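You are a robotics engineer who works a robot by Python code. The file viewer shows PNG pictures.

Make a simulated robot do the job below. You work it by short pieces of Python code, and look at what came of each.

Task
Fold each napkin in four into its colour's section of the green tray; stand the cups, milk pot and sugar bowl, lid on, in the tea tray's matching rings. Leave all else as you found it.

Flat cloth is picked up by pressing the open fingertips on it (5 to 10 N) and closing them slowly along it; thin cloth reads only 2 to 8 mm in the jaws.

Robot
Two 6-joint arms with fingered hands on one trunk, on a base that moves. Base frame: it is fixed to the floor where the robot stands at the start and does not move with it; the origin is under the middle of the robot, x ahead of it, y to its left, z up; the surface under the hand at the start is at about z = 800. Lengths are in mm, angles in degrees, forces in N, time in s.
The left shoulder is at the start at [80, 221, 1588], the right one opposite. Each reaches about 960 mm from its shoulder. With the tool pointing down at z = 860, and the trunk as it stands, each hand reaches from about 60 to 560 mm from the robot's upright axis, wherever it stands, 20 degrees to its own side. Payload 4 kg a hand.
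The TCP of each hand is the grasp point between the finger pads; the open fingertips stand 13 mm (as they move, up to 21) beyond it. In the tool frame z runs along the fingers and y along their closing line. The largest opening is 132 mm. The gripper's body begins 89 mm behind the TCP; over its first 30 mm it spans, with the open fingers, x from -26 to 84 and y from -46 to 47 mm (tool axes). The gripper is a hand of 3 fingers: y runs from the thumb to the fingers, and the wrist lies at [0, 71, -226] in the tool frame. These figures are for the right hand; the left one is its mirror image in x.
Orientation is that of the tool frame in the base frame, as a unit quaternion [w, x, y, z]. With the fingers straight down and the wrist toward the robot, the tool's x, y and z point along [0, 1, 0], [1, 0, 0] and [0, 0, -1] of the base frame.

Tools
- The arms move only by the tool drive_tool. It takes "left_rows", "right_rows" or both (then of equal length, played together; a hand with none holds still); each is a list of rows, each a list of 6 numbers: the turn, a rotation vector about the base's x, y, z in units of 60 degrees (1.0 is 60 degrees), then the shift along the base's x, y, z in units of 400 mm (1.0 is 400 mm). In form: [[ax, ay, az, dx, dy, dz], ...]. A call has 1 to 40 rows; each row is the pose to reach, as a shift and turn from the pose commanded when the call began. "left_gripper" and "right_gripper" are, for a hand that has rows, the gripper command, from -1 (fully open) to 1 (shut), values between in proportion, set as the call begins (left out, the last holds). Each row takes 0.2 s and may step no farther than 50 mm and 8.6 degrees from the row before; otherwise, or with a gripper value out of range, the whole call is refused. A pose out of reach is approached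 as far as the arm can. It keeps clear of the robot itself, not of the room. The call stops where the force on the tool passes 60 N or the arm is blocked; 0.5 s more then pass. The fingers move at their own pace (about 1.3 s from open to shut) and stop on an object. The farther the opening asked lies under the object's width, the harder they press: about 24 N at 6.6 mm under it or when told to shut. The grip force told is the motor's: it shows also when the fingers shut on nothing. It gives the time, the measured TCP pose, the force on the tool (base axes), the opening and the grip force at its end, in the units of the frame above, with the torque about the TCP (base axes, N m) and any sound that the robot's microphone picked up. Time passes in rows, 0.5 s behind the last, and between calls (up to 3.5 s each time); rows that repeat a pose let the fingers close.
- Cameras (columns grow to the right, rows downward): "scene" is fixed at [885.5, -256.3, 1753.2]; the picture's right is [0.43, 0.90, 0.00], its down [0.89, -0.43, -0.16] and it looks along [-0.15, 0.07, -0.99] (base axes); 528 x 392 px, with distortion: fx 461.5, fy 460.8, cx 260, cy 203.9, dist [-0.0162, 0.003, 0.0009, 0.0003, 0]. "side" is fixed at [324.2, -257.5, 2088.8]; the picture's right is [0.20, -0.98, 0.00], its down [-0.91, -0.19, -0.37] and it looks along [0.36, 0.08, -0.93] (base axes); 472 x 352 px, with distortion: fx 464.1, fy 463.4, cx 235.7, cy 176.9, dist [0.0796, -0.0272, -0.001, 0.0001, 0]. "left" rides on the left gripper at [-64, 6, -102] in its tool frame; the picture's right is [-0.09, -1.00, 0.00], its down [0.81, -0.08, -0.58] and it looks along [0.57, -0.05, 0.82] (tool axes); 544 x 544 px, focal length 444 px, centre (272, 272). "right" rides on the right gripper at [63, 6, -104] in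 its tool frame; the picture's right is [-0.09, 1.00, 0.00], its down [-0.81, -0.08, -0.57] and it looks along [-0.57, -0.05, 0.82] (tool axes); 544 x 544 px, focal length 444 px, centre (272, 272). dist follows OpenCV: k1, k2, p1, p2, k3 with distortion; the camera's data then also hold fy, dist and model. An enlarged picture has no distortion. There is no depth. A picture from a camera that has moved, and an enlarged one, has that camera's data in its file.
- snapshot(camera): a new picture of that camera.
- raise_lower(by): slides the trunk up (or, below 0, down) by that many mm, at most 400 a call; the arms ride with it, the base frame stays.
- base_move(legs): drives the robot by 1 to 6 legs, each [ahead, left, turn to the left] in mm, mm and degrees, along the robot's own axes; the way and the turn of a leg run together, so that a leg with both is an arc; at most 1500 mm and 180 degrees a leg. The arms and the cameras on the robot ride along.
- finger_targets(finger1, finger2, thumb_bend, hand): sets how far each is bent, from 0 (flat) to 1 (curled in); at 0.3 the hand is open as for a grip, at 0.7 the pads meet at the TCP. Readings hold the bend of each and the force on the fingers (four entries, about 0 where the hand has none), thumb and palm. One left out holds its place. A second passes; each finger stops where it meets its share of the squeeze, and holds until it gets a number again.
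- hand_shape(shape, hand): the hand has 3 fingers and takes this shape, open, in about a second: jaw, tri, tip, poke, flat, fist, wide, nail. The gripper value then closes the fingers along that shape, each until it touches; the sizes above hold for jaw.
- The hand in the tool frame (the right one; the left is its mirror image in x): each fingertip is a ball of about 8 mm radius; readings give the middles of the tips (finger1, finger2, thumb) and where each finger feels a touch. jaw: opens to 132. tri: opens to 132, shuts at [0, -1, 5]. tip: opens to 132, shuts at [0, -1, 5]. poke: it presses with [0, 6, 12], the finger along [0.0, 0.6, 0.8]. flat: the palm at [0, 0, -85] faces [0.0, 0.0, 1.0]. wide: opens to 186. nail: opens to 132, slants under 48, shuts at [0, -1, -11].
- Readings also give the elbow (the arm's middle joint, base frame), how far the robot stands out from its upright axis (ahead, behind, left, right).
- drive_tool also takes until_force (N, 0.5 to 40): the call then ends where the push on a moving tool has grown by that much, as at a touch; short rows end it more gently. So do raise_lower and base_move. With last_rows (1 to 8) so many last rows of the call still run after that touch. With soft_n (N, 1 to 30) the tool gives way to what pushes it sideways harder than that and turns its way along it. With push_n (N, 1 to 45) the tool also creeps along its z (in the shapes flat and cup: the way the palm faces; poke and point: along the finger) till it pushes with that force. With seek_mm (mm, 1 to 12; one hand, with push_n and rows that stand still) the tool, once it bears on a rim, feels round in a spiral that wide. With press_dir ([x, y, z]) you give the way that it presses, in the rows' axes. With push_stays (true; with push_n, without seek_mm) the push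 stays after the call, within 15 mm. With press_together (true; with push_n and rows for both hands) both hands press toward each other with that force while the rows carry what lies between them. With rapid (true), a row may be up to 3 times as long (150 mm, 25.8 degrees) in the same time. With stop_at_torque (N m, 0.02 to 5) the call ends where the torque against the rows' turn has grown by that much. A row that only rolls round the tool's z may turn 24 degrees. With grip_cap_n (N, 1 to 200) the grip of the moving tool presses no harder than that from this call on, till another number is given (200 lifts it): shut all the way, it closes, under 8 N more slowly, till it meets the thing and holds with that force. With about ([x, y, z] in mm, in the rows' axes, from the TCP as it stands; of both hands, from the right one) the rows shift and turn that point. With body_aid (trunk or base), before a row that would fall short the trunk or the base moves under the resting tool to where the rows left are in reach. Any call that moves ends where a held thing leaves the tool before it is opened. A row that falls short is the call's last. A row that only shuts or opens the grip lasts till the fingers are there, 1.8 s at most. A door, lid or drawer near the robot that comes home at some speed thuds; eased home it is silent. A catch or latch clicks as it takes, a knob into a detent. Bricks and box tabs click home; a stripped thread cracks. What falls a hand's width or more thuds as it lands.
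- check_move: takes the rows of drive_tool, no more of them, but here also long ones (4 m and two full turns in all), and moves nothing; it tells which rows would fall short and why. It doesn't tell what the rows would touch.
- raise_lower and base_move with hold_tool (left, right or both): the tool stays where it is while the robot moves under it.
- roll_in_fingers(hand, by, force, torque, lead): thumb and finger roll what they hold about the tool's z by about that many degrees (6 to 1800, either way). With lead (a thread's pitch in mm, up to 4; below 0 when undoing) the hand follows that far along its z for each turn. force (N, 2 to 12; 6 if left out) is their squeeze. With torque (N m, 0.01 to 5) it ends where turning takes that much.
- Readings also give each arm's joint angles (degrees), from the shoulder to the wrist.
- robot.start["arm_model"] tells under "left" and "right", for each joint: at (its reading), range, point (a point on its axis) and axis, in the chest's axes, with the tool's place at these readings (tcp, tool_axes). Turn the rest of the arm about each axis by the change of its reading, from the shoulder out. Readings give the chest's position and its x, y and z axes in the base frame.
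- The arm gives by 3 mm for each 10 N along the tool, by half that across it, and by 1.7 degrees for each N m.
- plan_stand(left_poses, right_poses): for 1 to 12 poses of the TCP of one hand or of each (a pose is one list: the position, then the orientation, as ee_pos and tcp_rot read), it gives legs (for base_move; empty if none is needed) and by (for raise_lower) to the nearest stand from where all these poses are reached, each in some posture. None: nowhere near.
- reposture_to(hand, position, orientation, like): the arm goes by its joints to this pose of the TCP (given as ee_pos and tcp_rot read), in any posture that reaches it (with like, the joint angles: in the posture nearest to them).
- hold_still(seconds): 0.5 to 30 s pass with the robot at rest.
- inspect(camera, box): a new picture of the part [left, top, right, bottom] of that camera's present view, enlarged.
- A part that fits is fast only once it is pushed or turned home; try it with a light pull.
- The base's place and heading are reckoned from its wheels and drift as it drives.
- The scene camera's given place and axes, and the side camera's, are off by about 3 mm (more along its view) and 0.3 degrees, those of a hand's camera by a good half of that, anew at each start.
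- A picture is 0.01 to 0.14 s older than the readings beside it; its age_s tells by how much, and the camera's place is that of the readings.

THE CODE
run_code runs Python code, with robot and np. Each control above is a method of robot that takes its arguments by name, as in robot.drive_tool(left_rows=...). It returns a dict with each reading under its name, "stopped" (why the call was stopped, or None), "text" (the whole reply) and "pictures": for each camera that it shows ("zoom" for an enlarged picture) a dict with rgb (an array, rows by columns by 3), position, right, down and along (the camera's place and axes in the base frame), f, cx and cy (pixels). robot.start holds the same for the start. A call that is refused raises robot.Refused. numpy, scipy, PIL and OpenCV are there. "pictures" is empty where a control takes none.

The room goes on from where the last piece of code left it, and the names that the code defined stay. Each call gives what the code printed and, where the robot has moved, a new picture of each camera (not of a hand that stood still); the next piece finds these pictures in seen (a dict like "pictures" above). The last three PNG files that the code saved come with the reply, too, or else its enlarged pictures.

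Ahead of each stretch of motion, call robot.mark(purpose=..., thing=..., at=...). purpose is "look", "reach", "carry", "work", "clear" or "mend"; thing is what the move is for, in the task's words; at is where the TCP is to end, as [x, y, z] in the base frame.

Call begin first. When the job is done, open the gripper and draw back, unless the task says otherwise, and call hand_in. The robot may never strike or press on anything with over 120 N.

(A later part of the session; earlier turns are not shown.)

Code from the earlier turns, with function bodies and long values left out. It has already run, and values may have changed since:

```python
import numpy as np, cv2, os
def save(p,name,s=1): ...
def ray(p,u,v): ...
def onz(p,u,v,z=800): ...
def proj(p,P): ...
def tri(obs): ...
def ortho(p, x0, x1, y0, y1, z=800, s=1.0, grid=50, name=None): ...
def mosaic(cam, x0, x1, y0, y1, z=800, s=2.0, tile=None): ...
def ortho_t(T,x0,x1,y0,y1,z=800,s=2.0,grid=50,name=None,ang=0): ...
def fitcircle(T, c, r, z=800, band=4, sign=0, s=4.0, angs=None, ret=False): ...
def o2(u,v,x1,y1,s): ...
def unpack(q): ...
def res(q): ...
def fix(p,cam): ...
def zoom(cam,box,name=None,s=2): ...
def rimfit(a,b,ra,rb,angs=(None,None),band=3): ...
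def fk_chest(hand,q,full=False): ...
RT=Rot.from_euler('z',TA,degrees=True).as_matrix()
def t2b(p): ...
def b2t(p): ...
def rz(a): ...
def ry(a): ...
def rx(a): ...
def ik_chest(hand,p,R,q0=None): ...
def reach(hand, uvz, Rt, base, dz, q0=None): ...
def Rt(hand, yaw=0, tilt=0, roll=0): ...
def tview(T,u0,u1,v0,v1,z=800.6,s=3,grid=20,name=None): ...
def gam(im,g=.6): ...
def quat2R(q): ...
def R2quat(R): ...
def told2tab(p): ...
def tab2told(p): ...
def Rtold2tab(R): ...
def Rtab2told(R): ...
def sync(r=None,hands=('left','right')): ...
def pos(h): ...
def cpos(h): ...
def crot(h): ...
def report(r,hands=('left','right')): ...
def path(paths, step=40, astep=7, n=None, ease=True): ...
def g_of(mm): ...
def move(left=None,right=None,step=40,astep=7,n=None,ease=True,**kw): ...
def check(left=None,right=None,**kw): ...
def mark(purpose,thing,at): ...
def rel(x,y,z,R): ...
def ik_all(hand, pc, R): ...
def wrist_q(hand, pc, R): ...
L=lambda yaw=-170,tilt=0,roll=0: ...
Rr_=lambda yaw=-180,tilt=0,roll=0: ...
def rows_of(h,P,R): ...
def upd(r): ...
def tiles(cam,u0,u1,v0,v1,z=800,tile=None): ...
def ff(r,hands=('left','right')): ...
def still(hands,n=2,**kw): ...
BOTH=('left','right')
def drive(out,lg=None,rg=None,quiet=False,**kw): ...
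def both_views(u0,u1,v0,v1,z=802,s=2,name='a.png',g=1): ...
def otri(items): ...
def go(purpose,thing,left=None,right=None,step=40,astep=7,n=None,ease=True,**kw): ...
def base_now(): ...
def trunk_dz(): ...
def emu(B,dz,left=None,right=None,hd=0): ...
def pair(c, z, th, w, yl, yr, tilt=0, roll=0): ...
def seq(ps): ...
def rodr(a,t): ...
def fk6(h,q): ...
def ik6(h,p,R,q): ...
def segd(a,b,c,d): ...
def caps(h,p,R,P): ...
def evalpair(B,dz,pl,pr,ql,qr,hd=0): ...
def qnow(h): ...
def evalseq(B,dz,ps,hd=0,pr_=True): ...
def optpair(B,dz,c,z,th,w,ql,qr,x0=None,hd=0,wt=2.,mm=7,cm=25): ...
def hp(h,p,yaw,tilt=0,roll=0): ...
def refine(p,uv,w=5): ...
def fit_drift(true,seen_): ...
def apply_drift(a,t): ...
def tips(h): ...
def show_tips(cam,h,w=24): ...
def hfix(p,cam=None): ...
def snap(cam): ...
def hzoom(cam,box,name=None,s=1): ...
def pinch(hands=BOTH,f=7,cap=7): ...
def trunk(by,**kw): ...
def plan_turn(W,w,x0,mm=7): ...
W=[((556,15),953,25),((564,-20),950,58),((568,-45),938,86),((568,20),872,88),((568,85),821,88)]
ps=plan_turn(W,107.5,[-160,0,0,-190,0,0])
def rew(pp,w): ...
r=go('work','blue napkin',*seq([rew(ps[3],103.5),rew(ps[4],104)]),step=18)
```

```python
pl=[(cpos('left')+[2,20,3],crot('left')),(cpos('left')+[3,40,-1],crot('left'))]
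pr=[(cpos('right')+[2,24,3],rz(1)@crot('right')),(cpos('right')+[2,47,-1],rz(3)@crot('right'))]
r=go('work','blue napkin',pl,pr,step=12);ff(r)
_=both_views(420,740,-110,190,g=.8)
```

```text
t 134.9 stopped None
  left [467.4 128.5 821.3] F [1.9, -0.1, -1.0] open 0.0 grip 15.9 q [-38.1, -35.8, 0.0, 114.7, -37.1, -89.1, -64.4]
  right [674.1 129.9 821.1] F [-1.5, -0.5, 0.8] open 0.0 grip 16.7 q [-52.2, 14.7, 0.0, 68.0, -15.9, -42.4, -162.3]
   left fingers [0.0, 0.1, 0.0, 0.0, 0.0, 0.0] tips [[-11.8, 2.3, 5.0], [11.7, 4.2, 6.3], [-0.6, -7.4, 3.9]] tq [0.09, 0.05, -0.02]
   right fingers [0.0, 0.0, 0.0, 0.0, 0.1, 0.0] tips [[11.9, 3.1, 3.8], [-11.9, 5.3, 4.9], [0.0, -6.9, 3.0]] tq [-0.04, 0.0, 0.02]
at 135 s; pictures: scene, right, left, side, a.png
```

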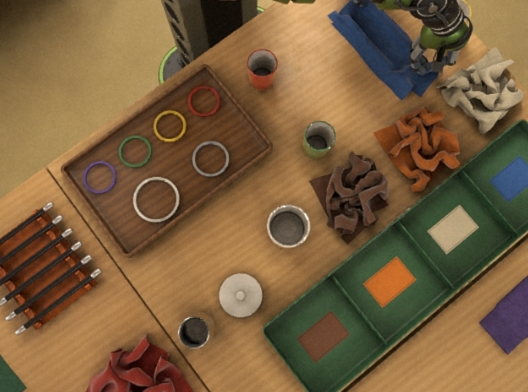

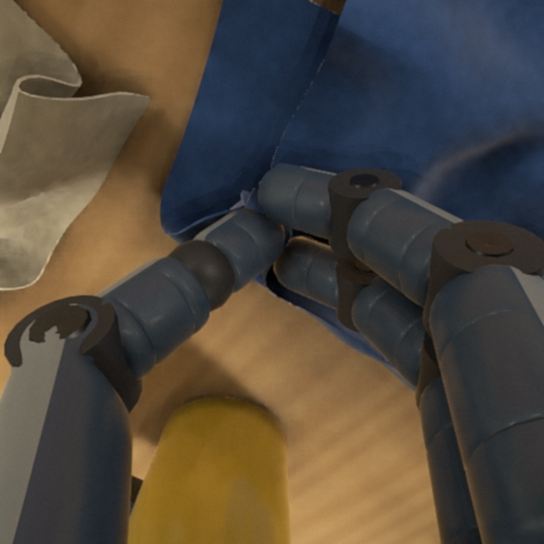

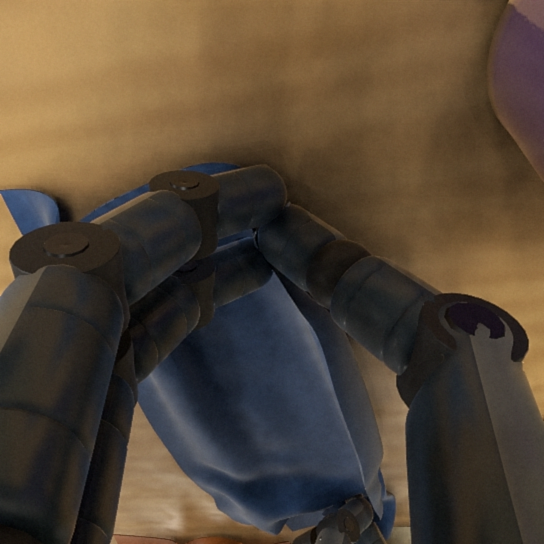

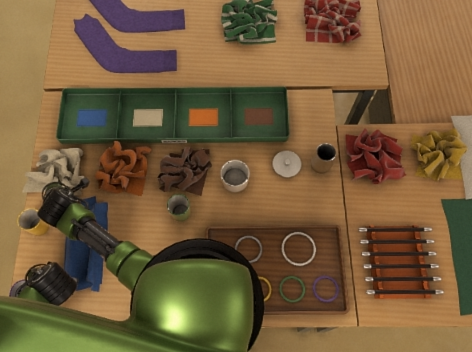

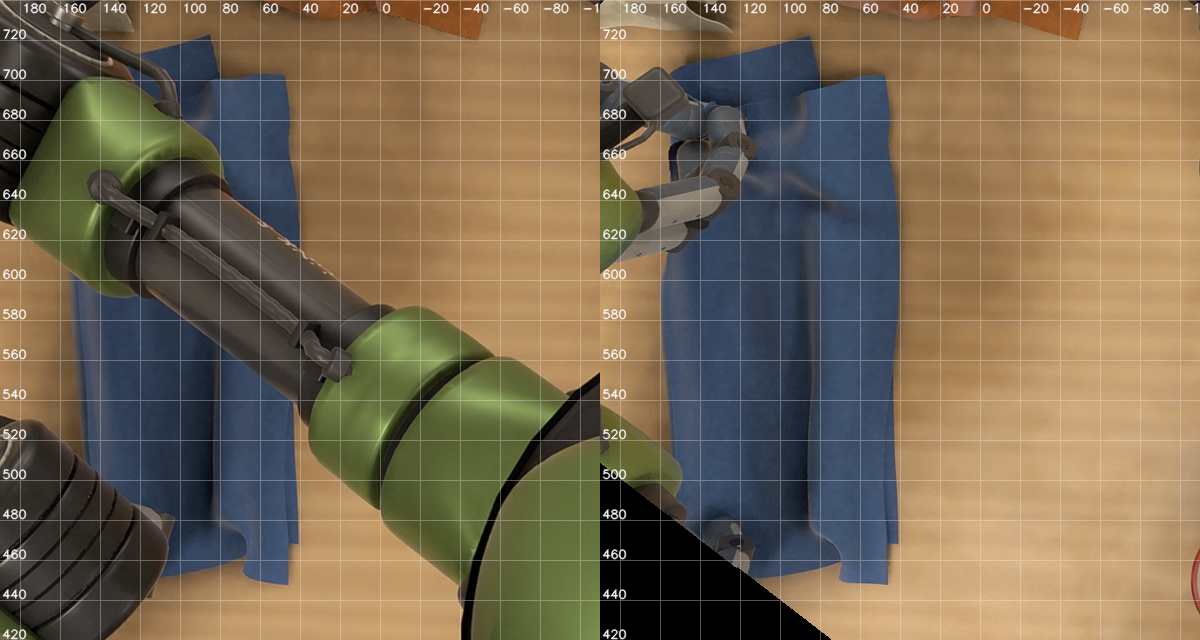

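```python
up=[(cpos('left')+[3,-10,70],crot('left')),(cpos('right')+[0,-10,70],crot('right'))]
mid=plan_turn([((565,75),950,62),((545,50),950,28)],105,[-125,0,0,-210,0,0])
ps=[tuple(up),rew(mid[0],104.5),rew(mid[1],106),pair((518,35),946,0,106.5,-172,-180,-12)]
r=go('mend','blue napkin',*seq(ps),step=28);ff(r)
```

```text
(565, 75) 950 62 [-118.    0.    0. -210.    2.   -0.] 9 7 41
(545, 50) 950 28 [-152.    0.    0. -208.   -0.    0.] 9 7 86
t 139.5 stopped None
  left [517.9 140.5 946.7] F [-1.3, 0.6, -1.7] open 0.0 grip 15.6 q [-10.0, -31.1, 0.0, 134.8, -9.9, -77.1, -163.0]
  right [518.6 -70.9 946.8] F [0.5, -0.1, 0.0] open 0.0 grip 16.0 q [-49.9, -15.1, 0.0, 124.2, -21.5, -90.4, -133.1]
   left fingers [0.1, 0.0, 0.0, 0.0, 0.1, 0.0] tips [[-11.8, 2.3, 5.0], [12.2, 5.4, 5.4], [0.0, -5.9, 3.9]] tq [-0.1, -0.21, 0.02]
   right fingers [0.0, 0.0, 0.0, 0.1, 0.0, 0.1] tips [[11.5, 3.6, 5.6], [-11.9, 5.3, 4.9], [0.0, -6.9, 3.0]] tq [0.02, 0.09, -0.02]
at 140 s; pictures: scene, right, left, side
```

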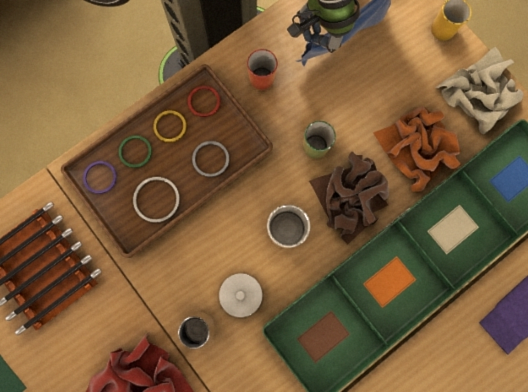

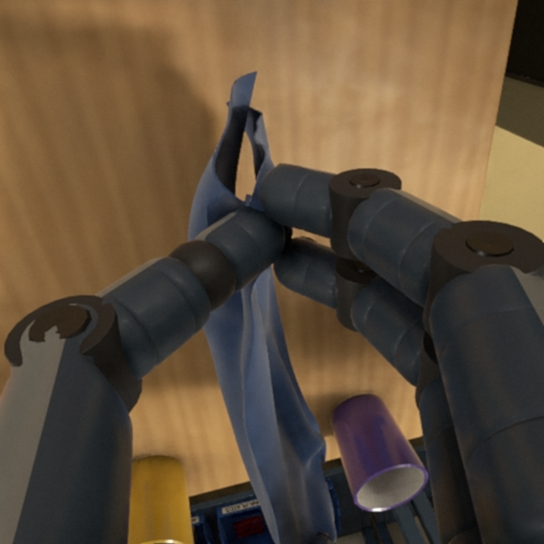

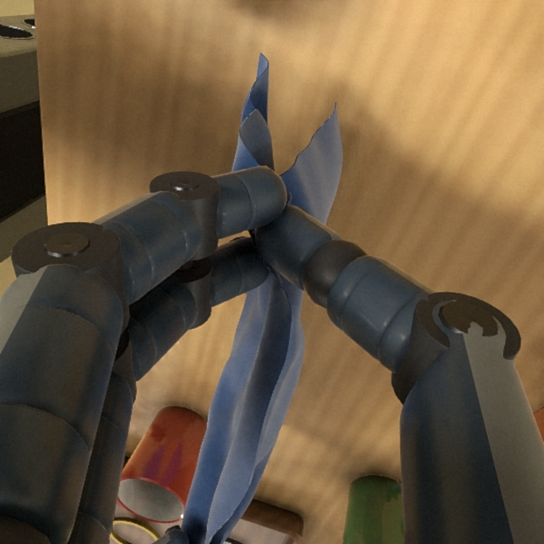

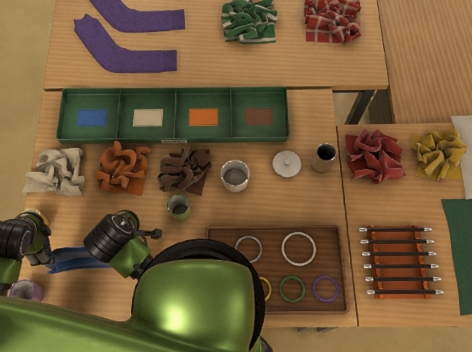

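```python
def tool_pt(h,p,uv,x):
    o,d=ray(p,*uv);R=RT@crot(h);t=t2b(pos(h));o=R.T@(o-t);d=R.T@d;return o+d*(x-o[0])/d[0]
pl_=snap('left')
TH=[tool_pt('left',pl_,(338,272),0),tool_pt('left',pl_,(472,322),-11)];FI=[tool_pt('left',pl_,(180,185),-21),tool_pt('left',pl_,(66,246),-23)]
print(TH,FI)
for t in (30,50,60): print(t,[round((Rt('left',-180,-t)@q)[2]-11,1) for q in TH],[round((Rt('left',-180,t)@q)[2]-11,1) for q in FI])
```

```text
[array([  0.  , -20.21, -10.84]), array([-11.  , -40.5 , -40.51])] [array([-21.  ,  19.8 , -11.79]), array([-23.  ,  33.2 , -42.91])]
30 [np.float64(-11.7), np.float64(3.8)] [np.float64(-10.7), np.float64(9.6)]
50 [np.float64(-19.5), np.float64(-16.0)] [np.float64(-18.6), np.float64(-8.8)]
60 [np.float64(-23.1), np.float64(-25.8)] [np.float64(-22.3), np.float64(-18.3)]
at 140 s; pictures: none, as the robot has not moved
```

```python
ps=[pair((532,35),925,0,107.5,-172,-180,-22),pair((582,35),878,0,108,-172,-180,-40),pair((634,35),833,0,108,-172,-180,-55)]
r=go('work','blue napkin',*seq(ps),step=18,astep=6);ff(r)
_=both_views(460,720,-130,210,g=.8)
```

```text
t 143.2 stopped None
  left [633.3 142.4 833.9] F [-1.0, 0.6, -2.6] open 0.0 grip 16.6 q [-3.9, 14.3, 0.0, 64.8, -4.2, -94.3, -170.7]
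  right [633.8 -72.7 833.5] F [1.6, -2.3, 0.5] open 0.0 grip 15.6 q [-24.2, 22.8, 0.0, 52.2, 6.1, -88.6, -156.2]
   left fingers [0.0, 0.1, 0.0, 0.1, 0.0, 0.1] tips [[-11.8, 3.4, 4.3], [12.2, 5.4, 5.4], [-0.8, -7.3, 3.5]] tq [-0.18, 0.18, 0.14]
   right fingers [0.1, 0.1, 0.0, 0.0, 0.0, 0.0] tips [[11.5, 3.6, 5.6], [-11.9, 5.3, 4.9], [0.0, -6.9, 3.0]] tq [0.14, 0.13, -0.41]
at 143 s; pictures: scene, right, left, side, a.png
```

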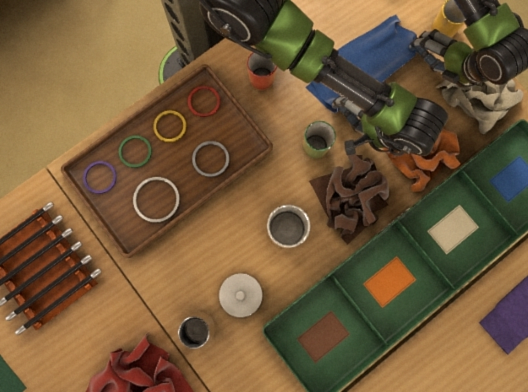

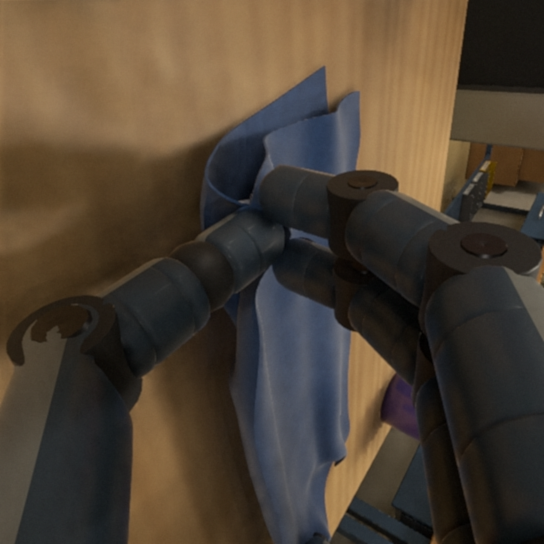

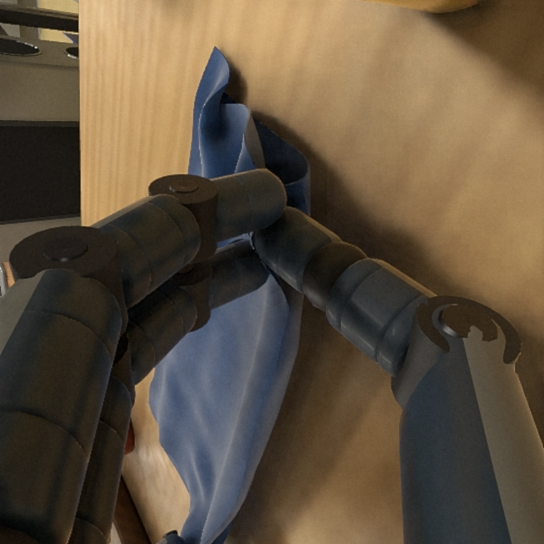

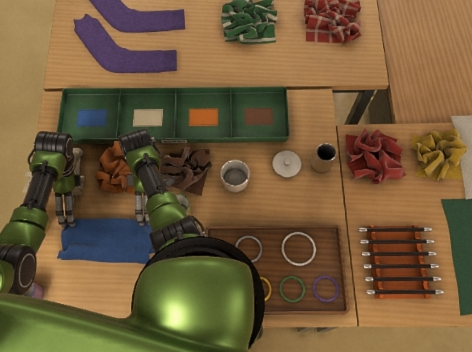

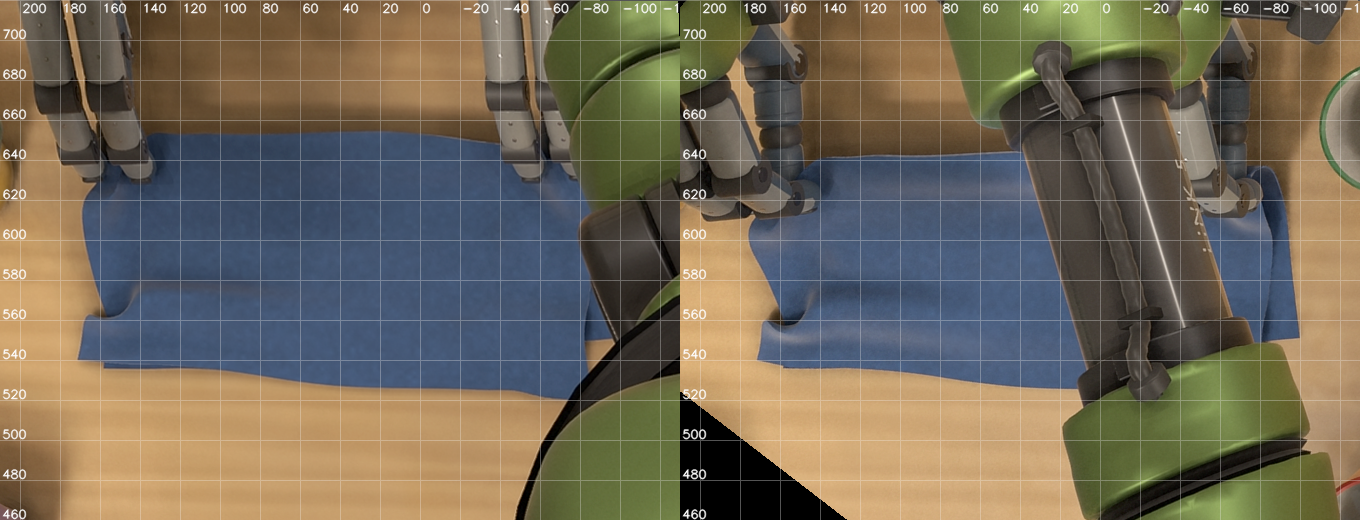

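```python
mark('clear','blue napkin',(660,142,880))
r=still(BOTH,1,lg=14,rg=14,quiet=True)
ps=[pair((655,35),845,0,108,-172,-180,-50),pair((665,35),885,0,108,-172,-180,-30)]
r=go('clear','blue napkin',*seq(ps),step=18)
_=both_views(460,720,-130,210,g=.8)
```

```text
t 146.5 stopped None
  left [665.4 142.  885.4] F [-0.3, 0.9, -2.0] open 15.2 grip 0.1 q [-4.5, 2.5, 0.0, 95.7, -5.9, -88.7, -169.6]
  right [664.7 -72.8 885.8] F [1.4, -2.1, 0.9] open 15.2 grip 0.0 q [-27.5, 9.7, 0.0, 87.1, -4.8, -87.6, -152.1]
at 146 s; pictures: scene, right, left, side, a.png
```

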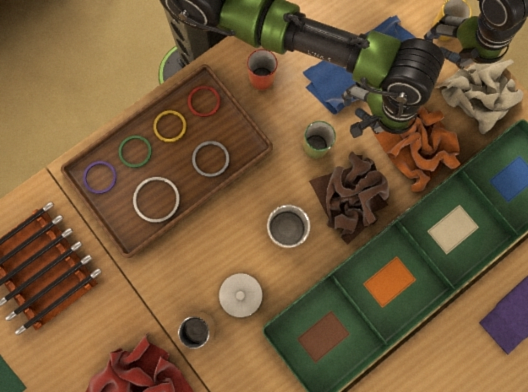

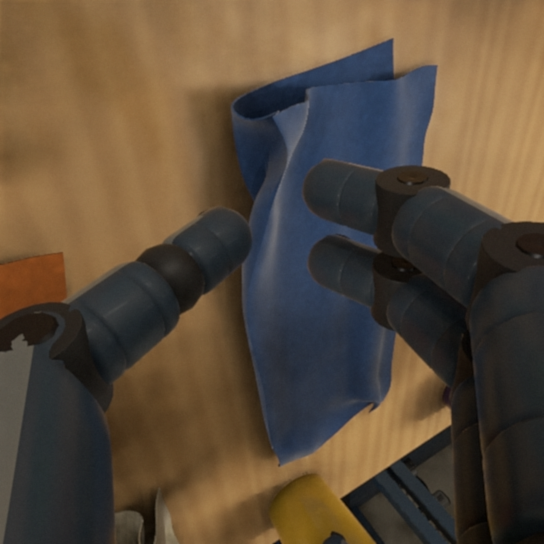

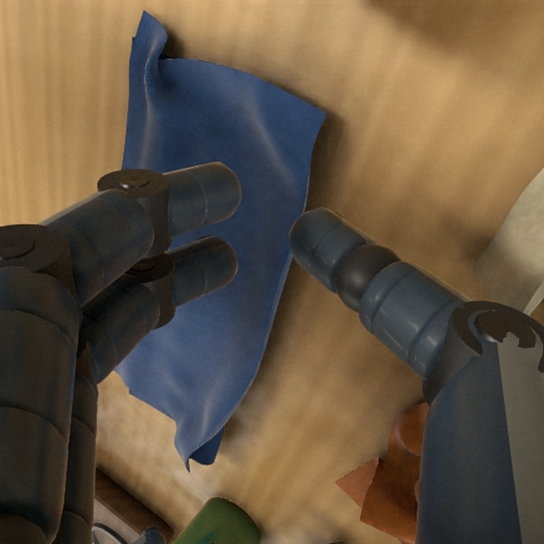

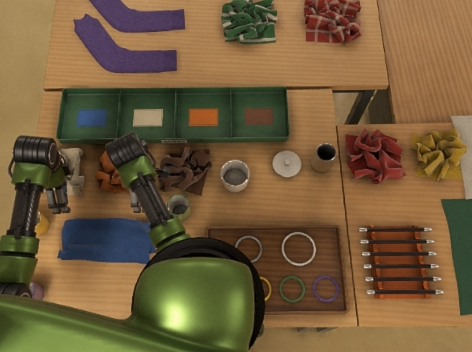

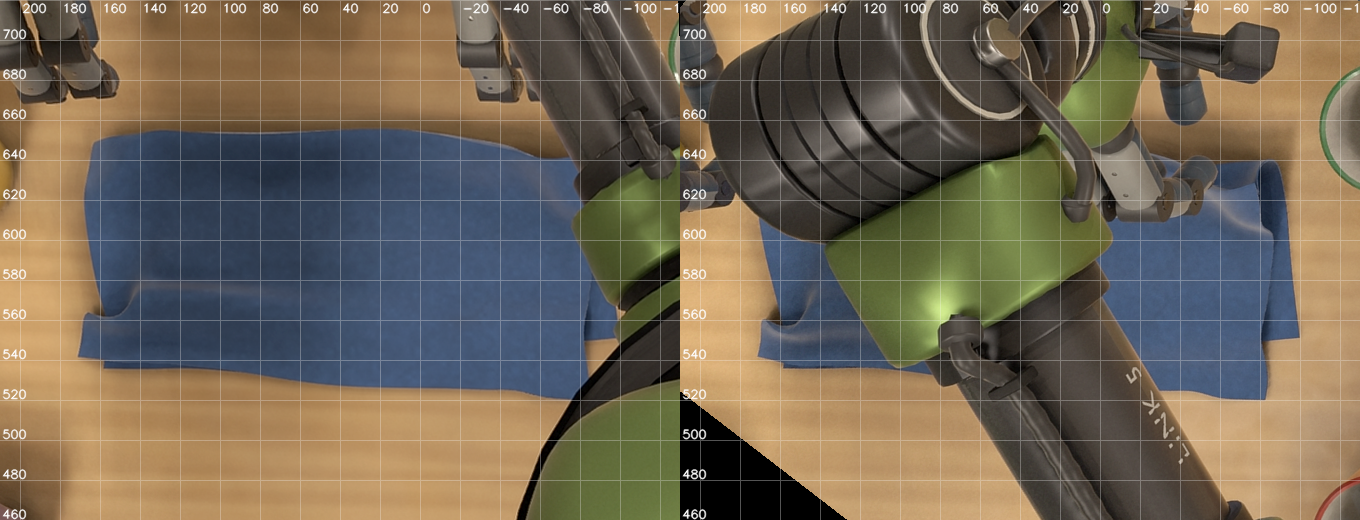

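```python
r=go('work','blue napkin',left=[((640,150,920),L(-170,-10)),((610,160,930),L(-160,0))],right=[((600,-77,875),Rr_(-165,-10)),((560,-79.5,840),Rr_(-155,0))],step=25,rg=47,lg=36)
pr_=snap('right');T2=tiles('scene',500,660,-130,-20,tile=60)
ims=[tview([pr_],500,660,-130,-20,802,4.5,10),tview(T2,500,660,-130,-20,802,4.5,10)]
for im in ims:
    for X in tips('right'):
        q=b2t(X);cv2.circle(im,(int((-20-q[1])*4.5),int((660-q[0])*4.5)),36,(255,255,0),1)
save(gam(np.hstack(ims),.7),'a.png')
```

```text
t 148.8 stopped None
  left [609.6 159.  931.2] F [0.8, -0.2, -1.2] open 36.6 grip 0.2 q [-6.9, -23.6, 0.0, 126.2, -18.3, -66.8, -151.7]
  right [560.  -79.5 841.1] F [-0.1, 0.5, 0.4] open 47.4 grip 0.0 q [-52.8, -13.7, 0.0, 103.6, -39.7, -82.3, -98.9]
at 149 s; pictures: scene, right, left, side, a.png
```

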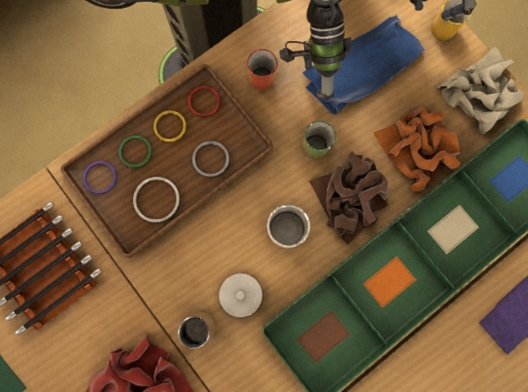

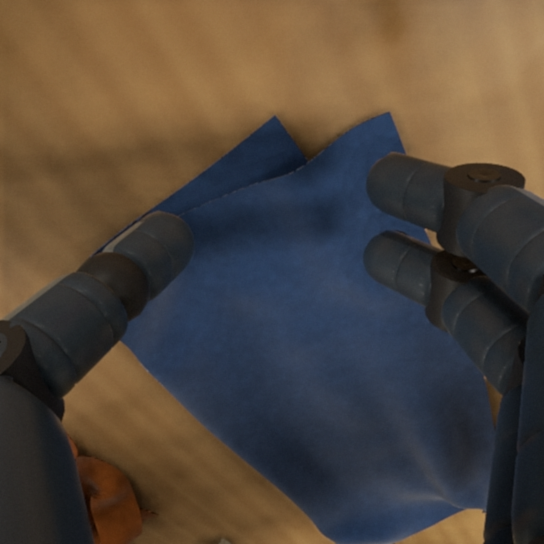

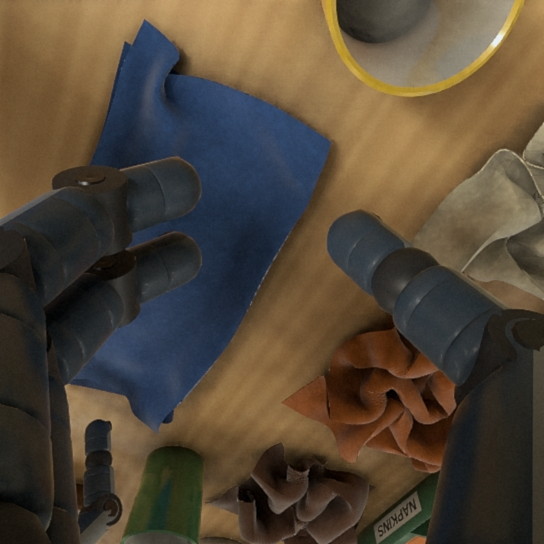

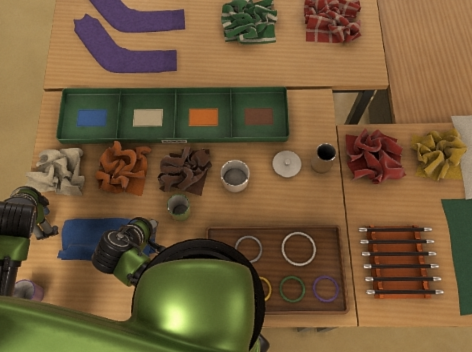

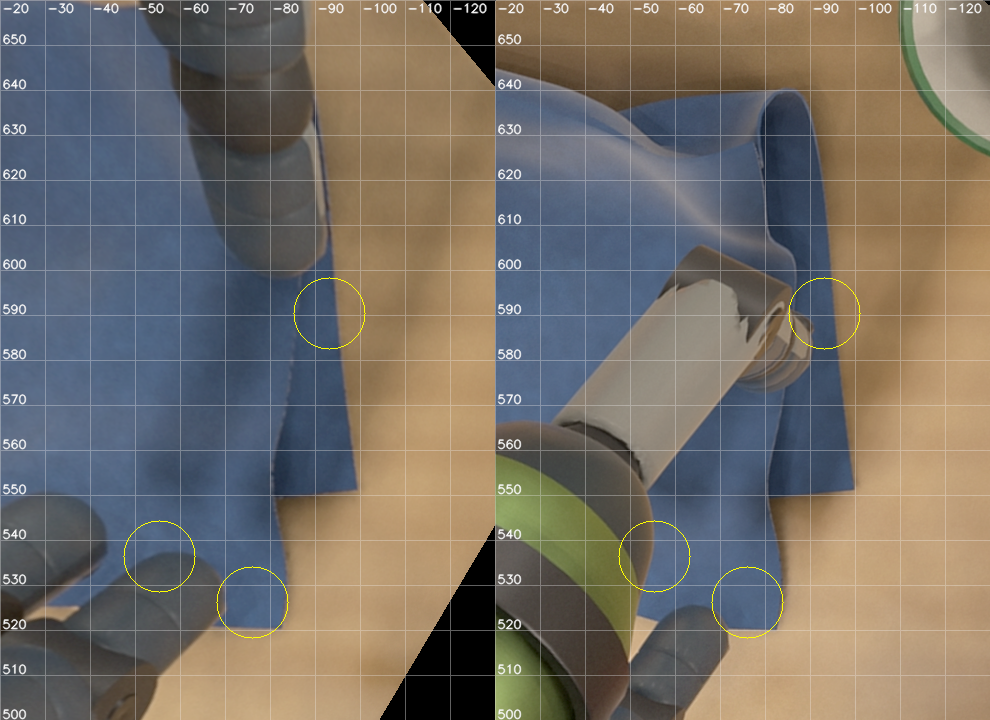

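```python
r=go('work','blue napkin',right=[((549,-85.5,826),Rr_(-164,0)),((548,-85.8,819),Rr_(-165,0))],step=10,rg=29.5)
r=still(['right'],4,push_n=6);ff(r,['right'])
a=snap('right')
r=still(['right'],3,push_n=6,rg=9,grip_cap_n=7);ff(r,['right'])
b=snap('right');save(gam(np.hstack([a['rgb'],b['rgb']]),.7),'a.png')
```

```text
t 150.2 stopped None
  right [547.3 -86.  820.1] F [-0.5, 0.6, 0.5] open 28.2 grip 0.1 q [-53.3, -16.8, 0.0, 102.6, -39.0, -73.5, -103.6]
t 151.3 stopped None
  right [547.4 -86.  814.6] F [-0.3, -1.3, 6.2] open 29.1 grip 0.0 q [-53.3, -16.5, 0.0, 101.4, -39.2, -72.8, -103.0]
   right fingers [1.9, 0.0, 0.0, 0.0, 0.3, 0.1] tips [[11.9, 22.1, 4.3], [-12.1, 21.8, 5.0], [-0.5, -24.2, 4.4]] tq [-0.04, 0.04, 0.02]
t 152.6 stopped None
  right [547.3 -85.8 812.9] F [-0.3, 0.3, 2.2] open 8.1 grip 3.4 q [-53.3, -16.5, 0.0, 101.2, -39.2, -72.6, -102.8]
   right fingers [0.1, 0.0, 0.0, 0.1, 0.0, 0.0] tips [[12.1, 10.9, 3.6], [-11.9, 9.2, 2.8], [-0.3, -6.6, 1.6]] tq [0.0, 0.05, 0.0]
at 153 s; pictures: scene, right, side, a.png
```

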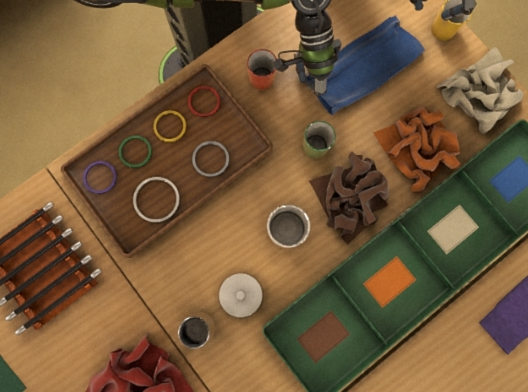

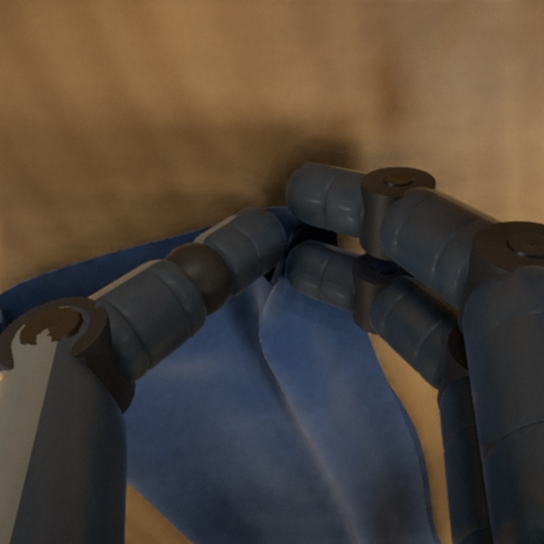

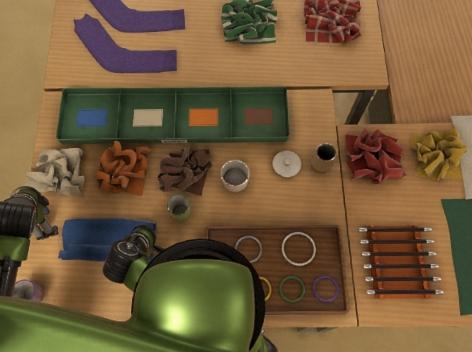

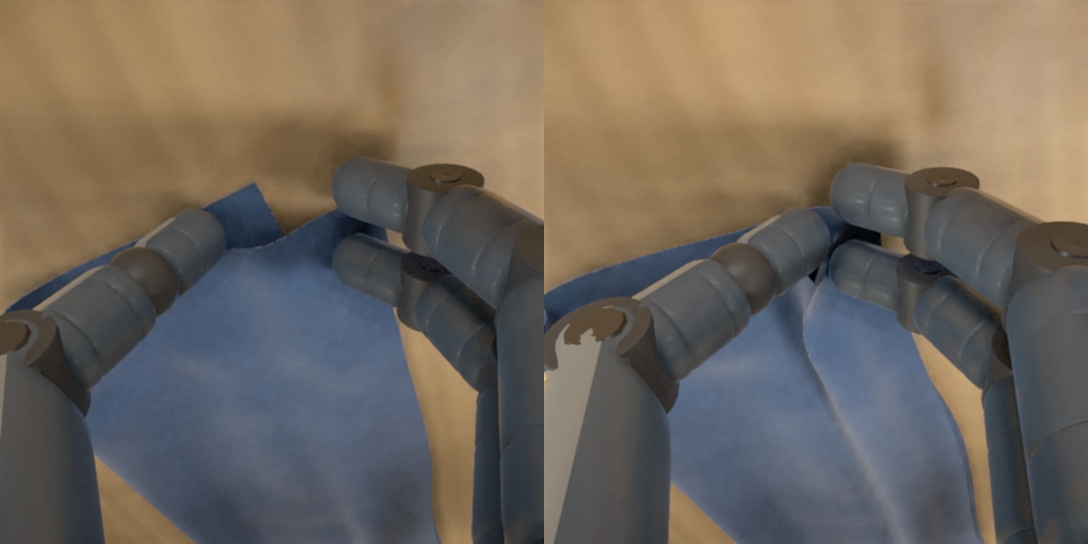

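```python
sync()
r=go('clear','blue napkin',right=[(547.5,-86,819)],n=1,ease=False,quiet=True)
r=still(['right'],1,rg=20,quiet=True)
r=go('reach','blue napkin',left=[((605,150,930),L(-150,0)),((600,110,915),L(-125,0)),((598,45,890),L(-92,0))],right=[((548,-88,860),Rr_(-165,0)),((560,-140,930),Rr_(-165,5)),((600,-260,960),Rr_(-160,10))],step=35,rg=36)
_=both_views(480,700,-130,210,g=.8)
```

```text
Traceback (most recent call last):
  File "code65", line 5, in <module>
    r=go('reach','blue napkin',left=[((605,150,930),L(-150,0)),((600,110,915),L(-125,0)),((598,45,890),L(-92,0))],right=[((548,-88,860),Rr_(-165,0)),((560,-140,930),Rr_(-165,5)),((600,-260,960),Rr_(-160,10))],step=35,rg=36)
  File "code27", line 6, in go
    if 'every row' not in c['text']: raise RuntimeError(c['text'])
                                     ^^^^^^^^^^^^^^^^^^^^^^^^^^^^^
RuntimeError: left hand would fall short: row 13 (row 13: joint 5 at its end (1 is at the shoulder); short by 5.0 mm and 2.0 degrees; the last pose is in reach with the trunk moved by 50.0 mm; with body_aid the robot looks for a place from which the rows are in reach)
left fingertips at the last pose, as now bent (base frame): [[569.0, 144.0, 884.0], [593.0, 148.0, 884.0], [571.0, 198.0, 886.0]]
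right fingertips at the last pose, as now bent (base frame): [[625.0, -136.0, 951.0], [629.0, -112.0, 952.0], [663.0, -129.0, 959.0]]
at 154 s; pictures: scene, right, side
```

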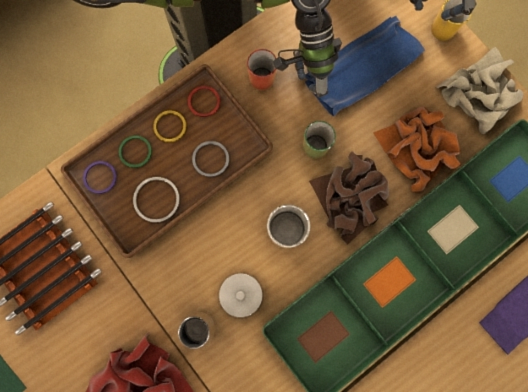

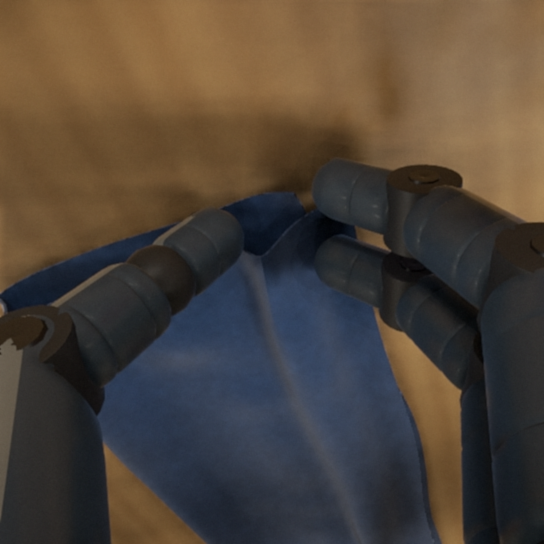

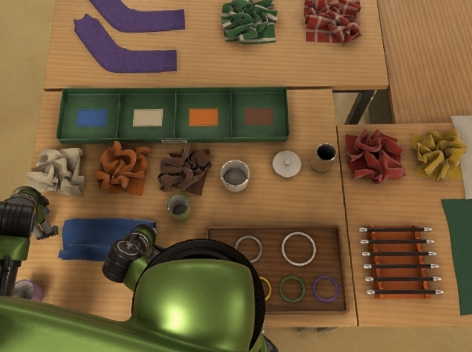

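```python
r=go('reach','blue napkin',left=[((605,150,925),L(-150,0)),((600,110,895),L(-125,0)),((598,45,862),L(-93,0))],right=[((548,-88,860),Rr_(-165,0)),((560,-140,930),Rr_(-165,5)),((600,-260,960),Rr_(-160,10))],step=35,rg=36)
_=both_views(480,700,-130,210,g=.8)
```

```text
t 158.3 stopped None
  left [598.1  45.9 861.1] F [1.2, -0.9, -0.3] open 36.6 grip 0.1 q [-34.3, -7.4, 0.0, 101.2, -36.9, -112.5, -67.7]
  right [ 600.6 -260.   959.3] F [-0.4, 1.2, -0.2] open 36.0 grip 0.1 q [-14.2, -31.0, 0.0, 132.9, -27.1, -60.0, -139.5]
at 158 s; pictures: scene, right, left, side, a.png
```

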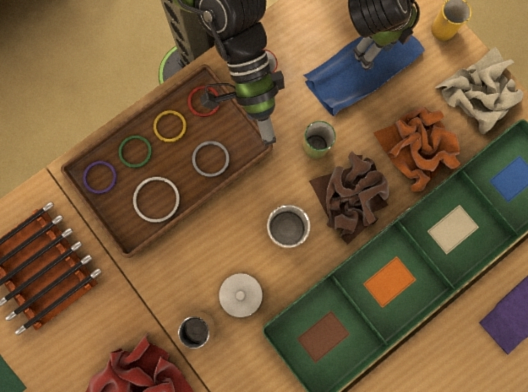

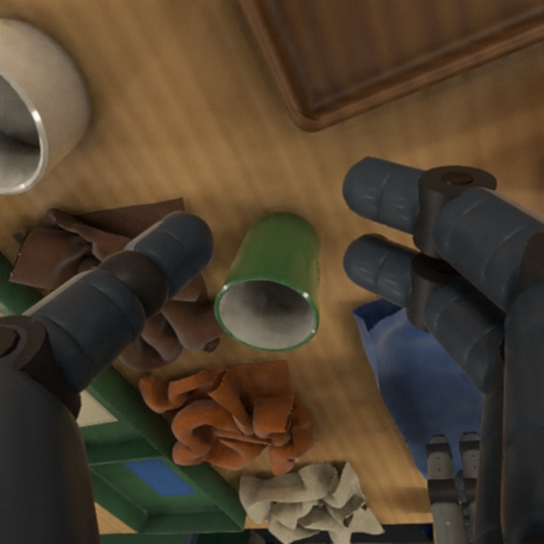

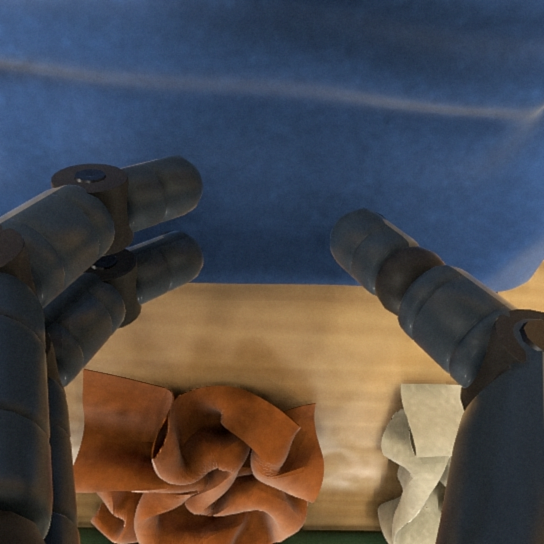

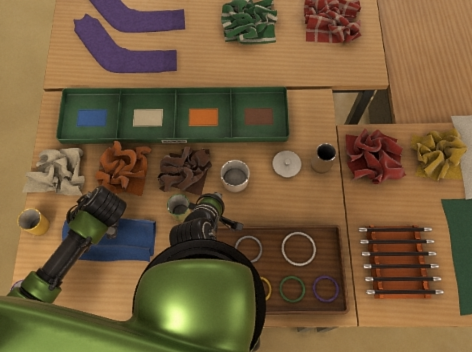

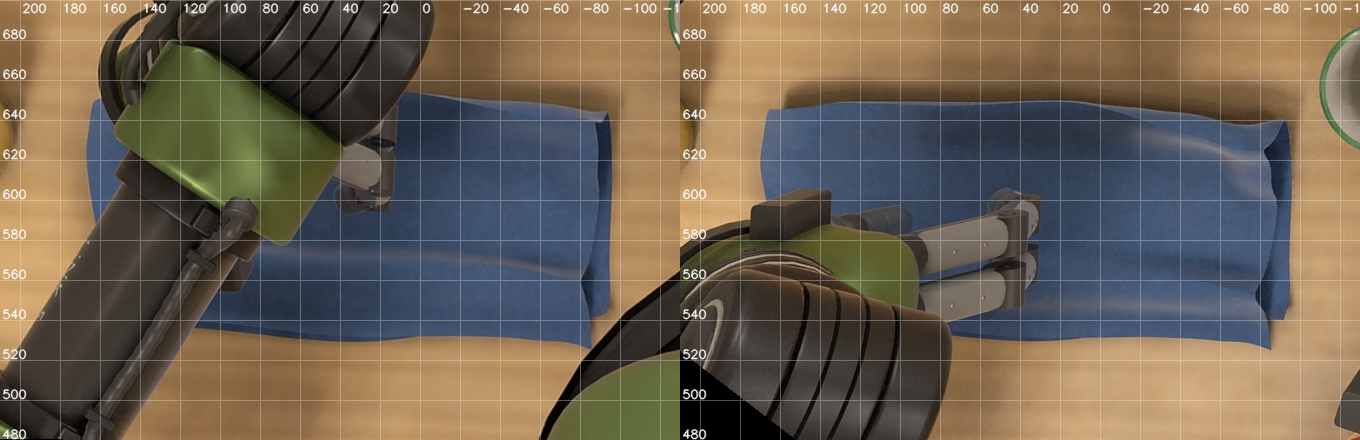

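```python
r=go('reach','blue napkin',left=[((599,42,821),L(-92,0))],step=15,lg=42)
r=pinch(['left'])
a=snap('left')
r=go('work','blue napkin',left=[(599,42,824),(600,42,850)],step=10,lg=0,grip_cap_n=16);ff(r,['left'])
save(gam(a['rgb'],.7),'b.png')
_=both_views(480,700,-130,210,g=.8)
```

```text
t 159.9 stopped None
  left [599.6  42.6 820.5] F [-0.1, -0.8, -0.8] open 42.2 grip 0.0 q [-34.6, -6.1, 0.0, 93.2, -35.2, -107.7, -62.6]
pressed [(array([599.3,  42.4, 815.1]), [-0.9, -0.7, 11.3], [-0.07, 0.02, -0.05])]
t 163.1 stopped None
  left [600.1  41.8 815.3] F [0.8, -2.6, 8.5] open 10.2 grip 0.0 q [-34.6, -5.8, 0.0, 91.9, -35.0, -107.0, -61.8]
   left fingers [0.0, 0.0, 0.0, 0.0, 0.0, 0.0] tips [[-11.8, 12.1, 5.3], [12.3, 13.0, 5.2], [0.0, -12.9, 4.2]] tq [-0.01, 0.12, -0.01]
t 164.8 stopped None
  left [599.3  43.2 850.2] F [0.1, -1.0, -0.7] open 0.6 grip 16.1 q [-34.5, -6.7, 0.0, 98.7, -36.2, -111.8, -65.6]
   left fingers [0.1, 0.0, 0.0, 0.0, 0.0, 0.0] tips [[-11.9, 5.0, 2.6], [12.0, 4.3, 4.9], [-1.0, -7.5, 3.0]] tq [0.17, -0.02, -0.04]
at 165 s; pictures: scene, left, side, b.png, a.png
```

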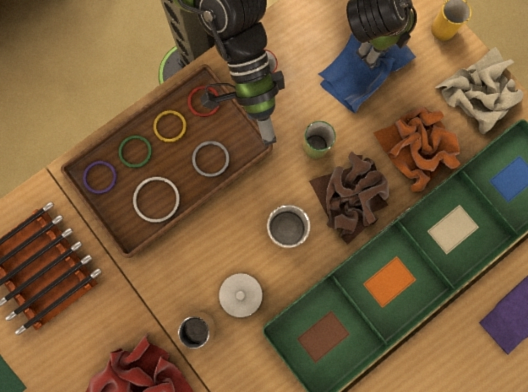

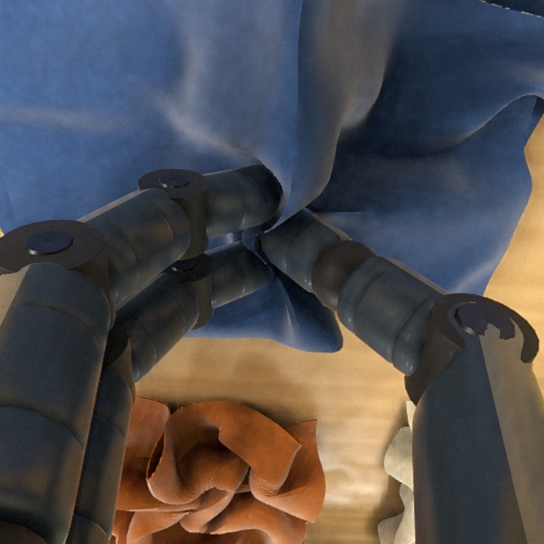

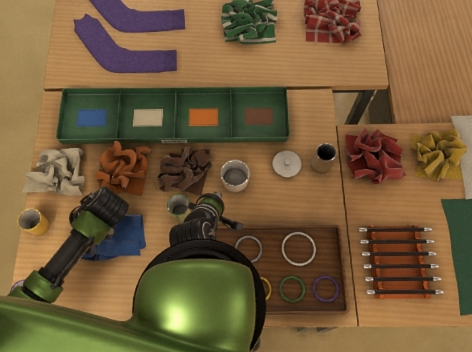

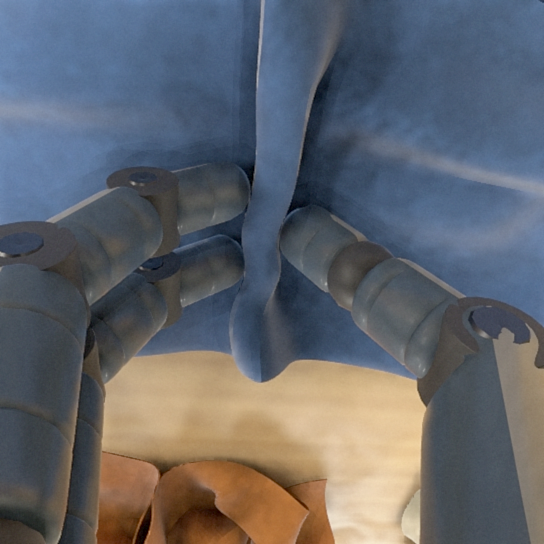

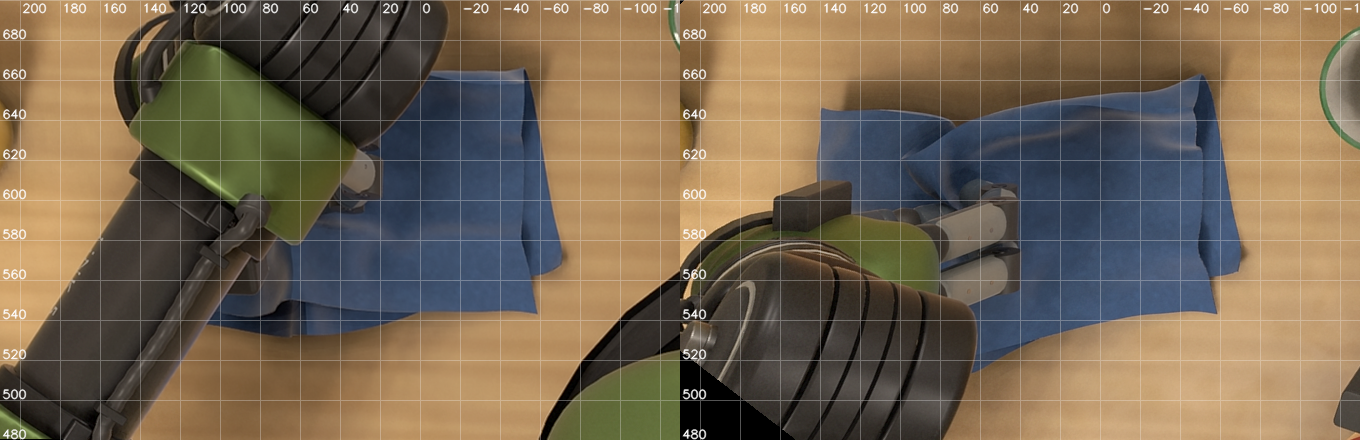

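```python
b=hzoom('right',[340,290,544,494]);save(gam(b['rgb'],.65),'a.png',1.6)
p=zoom('scene',[310,10,430,120]);save(gam(p['rgb'],.7),'b.png',2)
p=zoom('side',[70,205,160,272]);save(gam(p['rgb'],.7),'c.png',2)
```

```text
at 165 s; pictures: a.png, b.png, c.png
```

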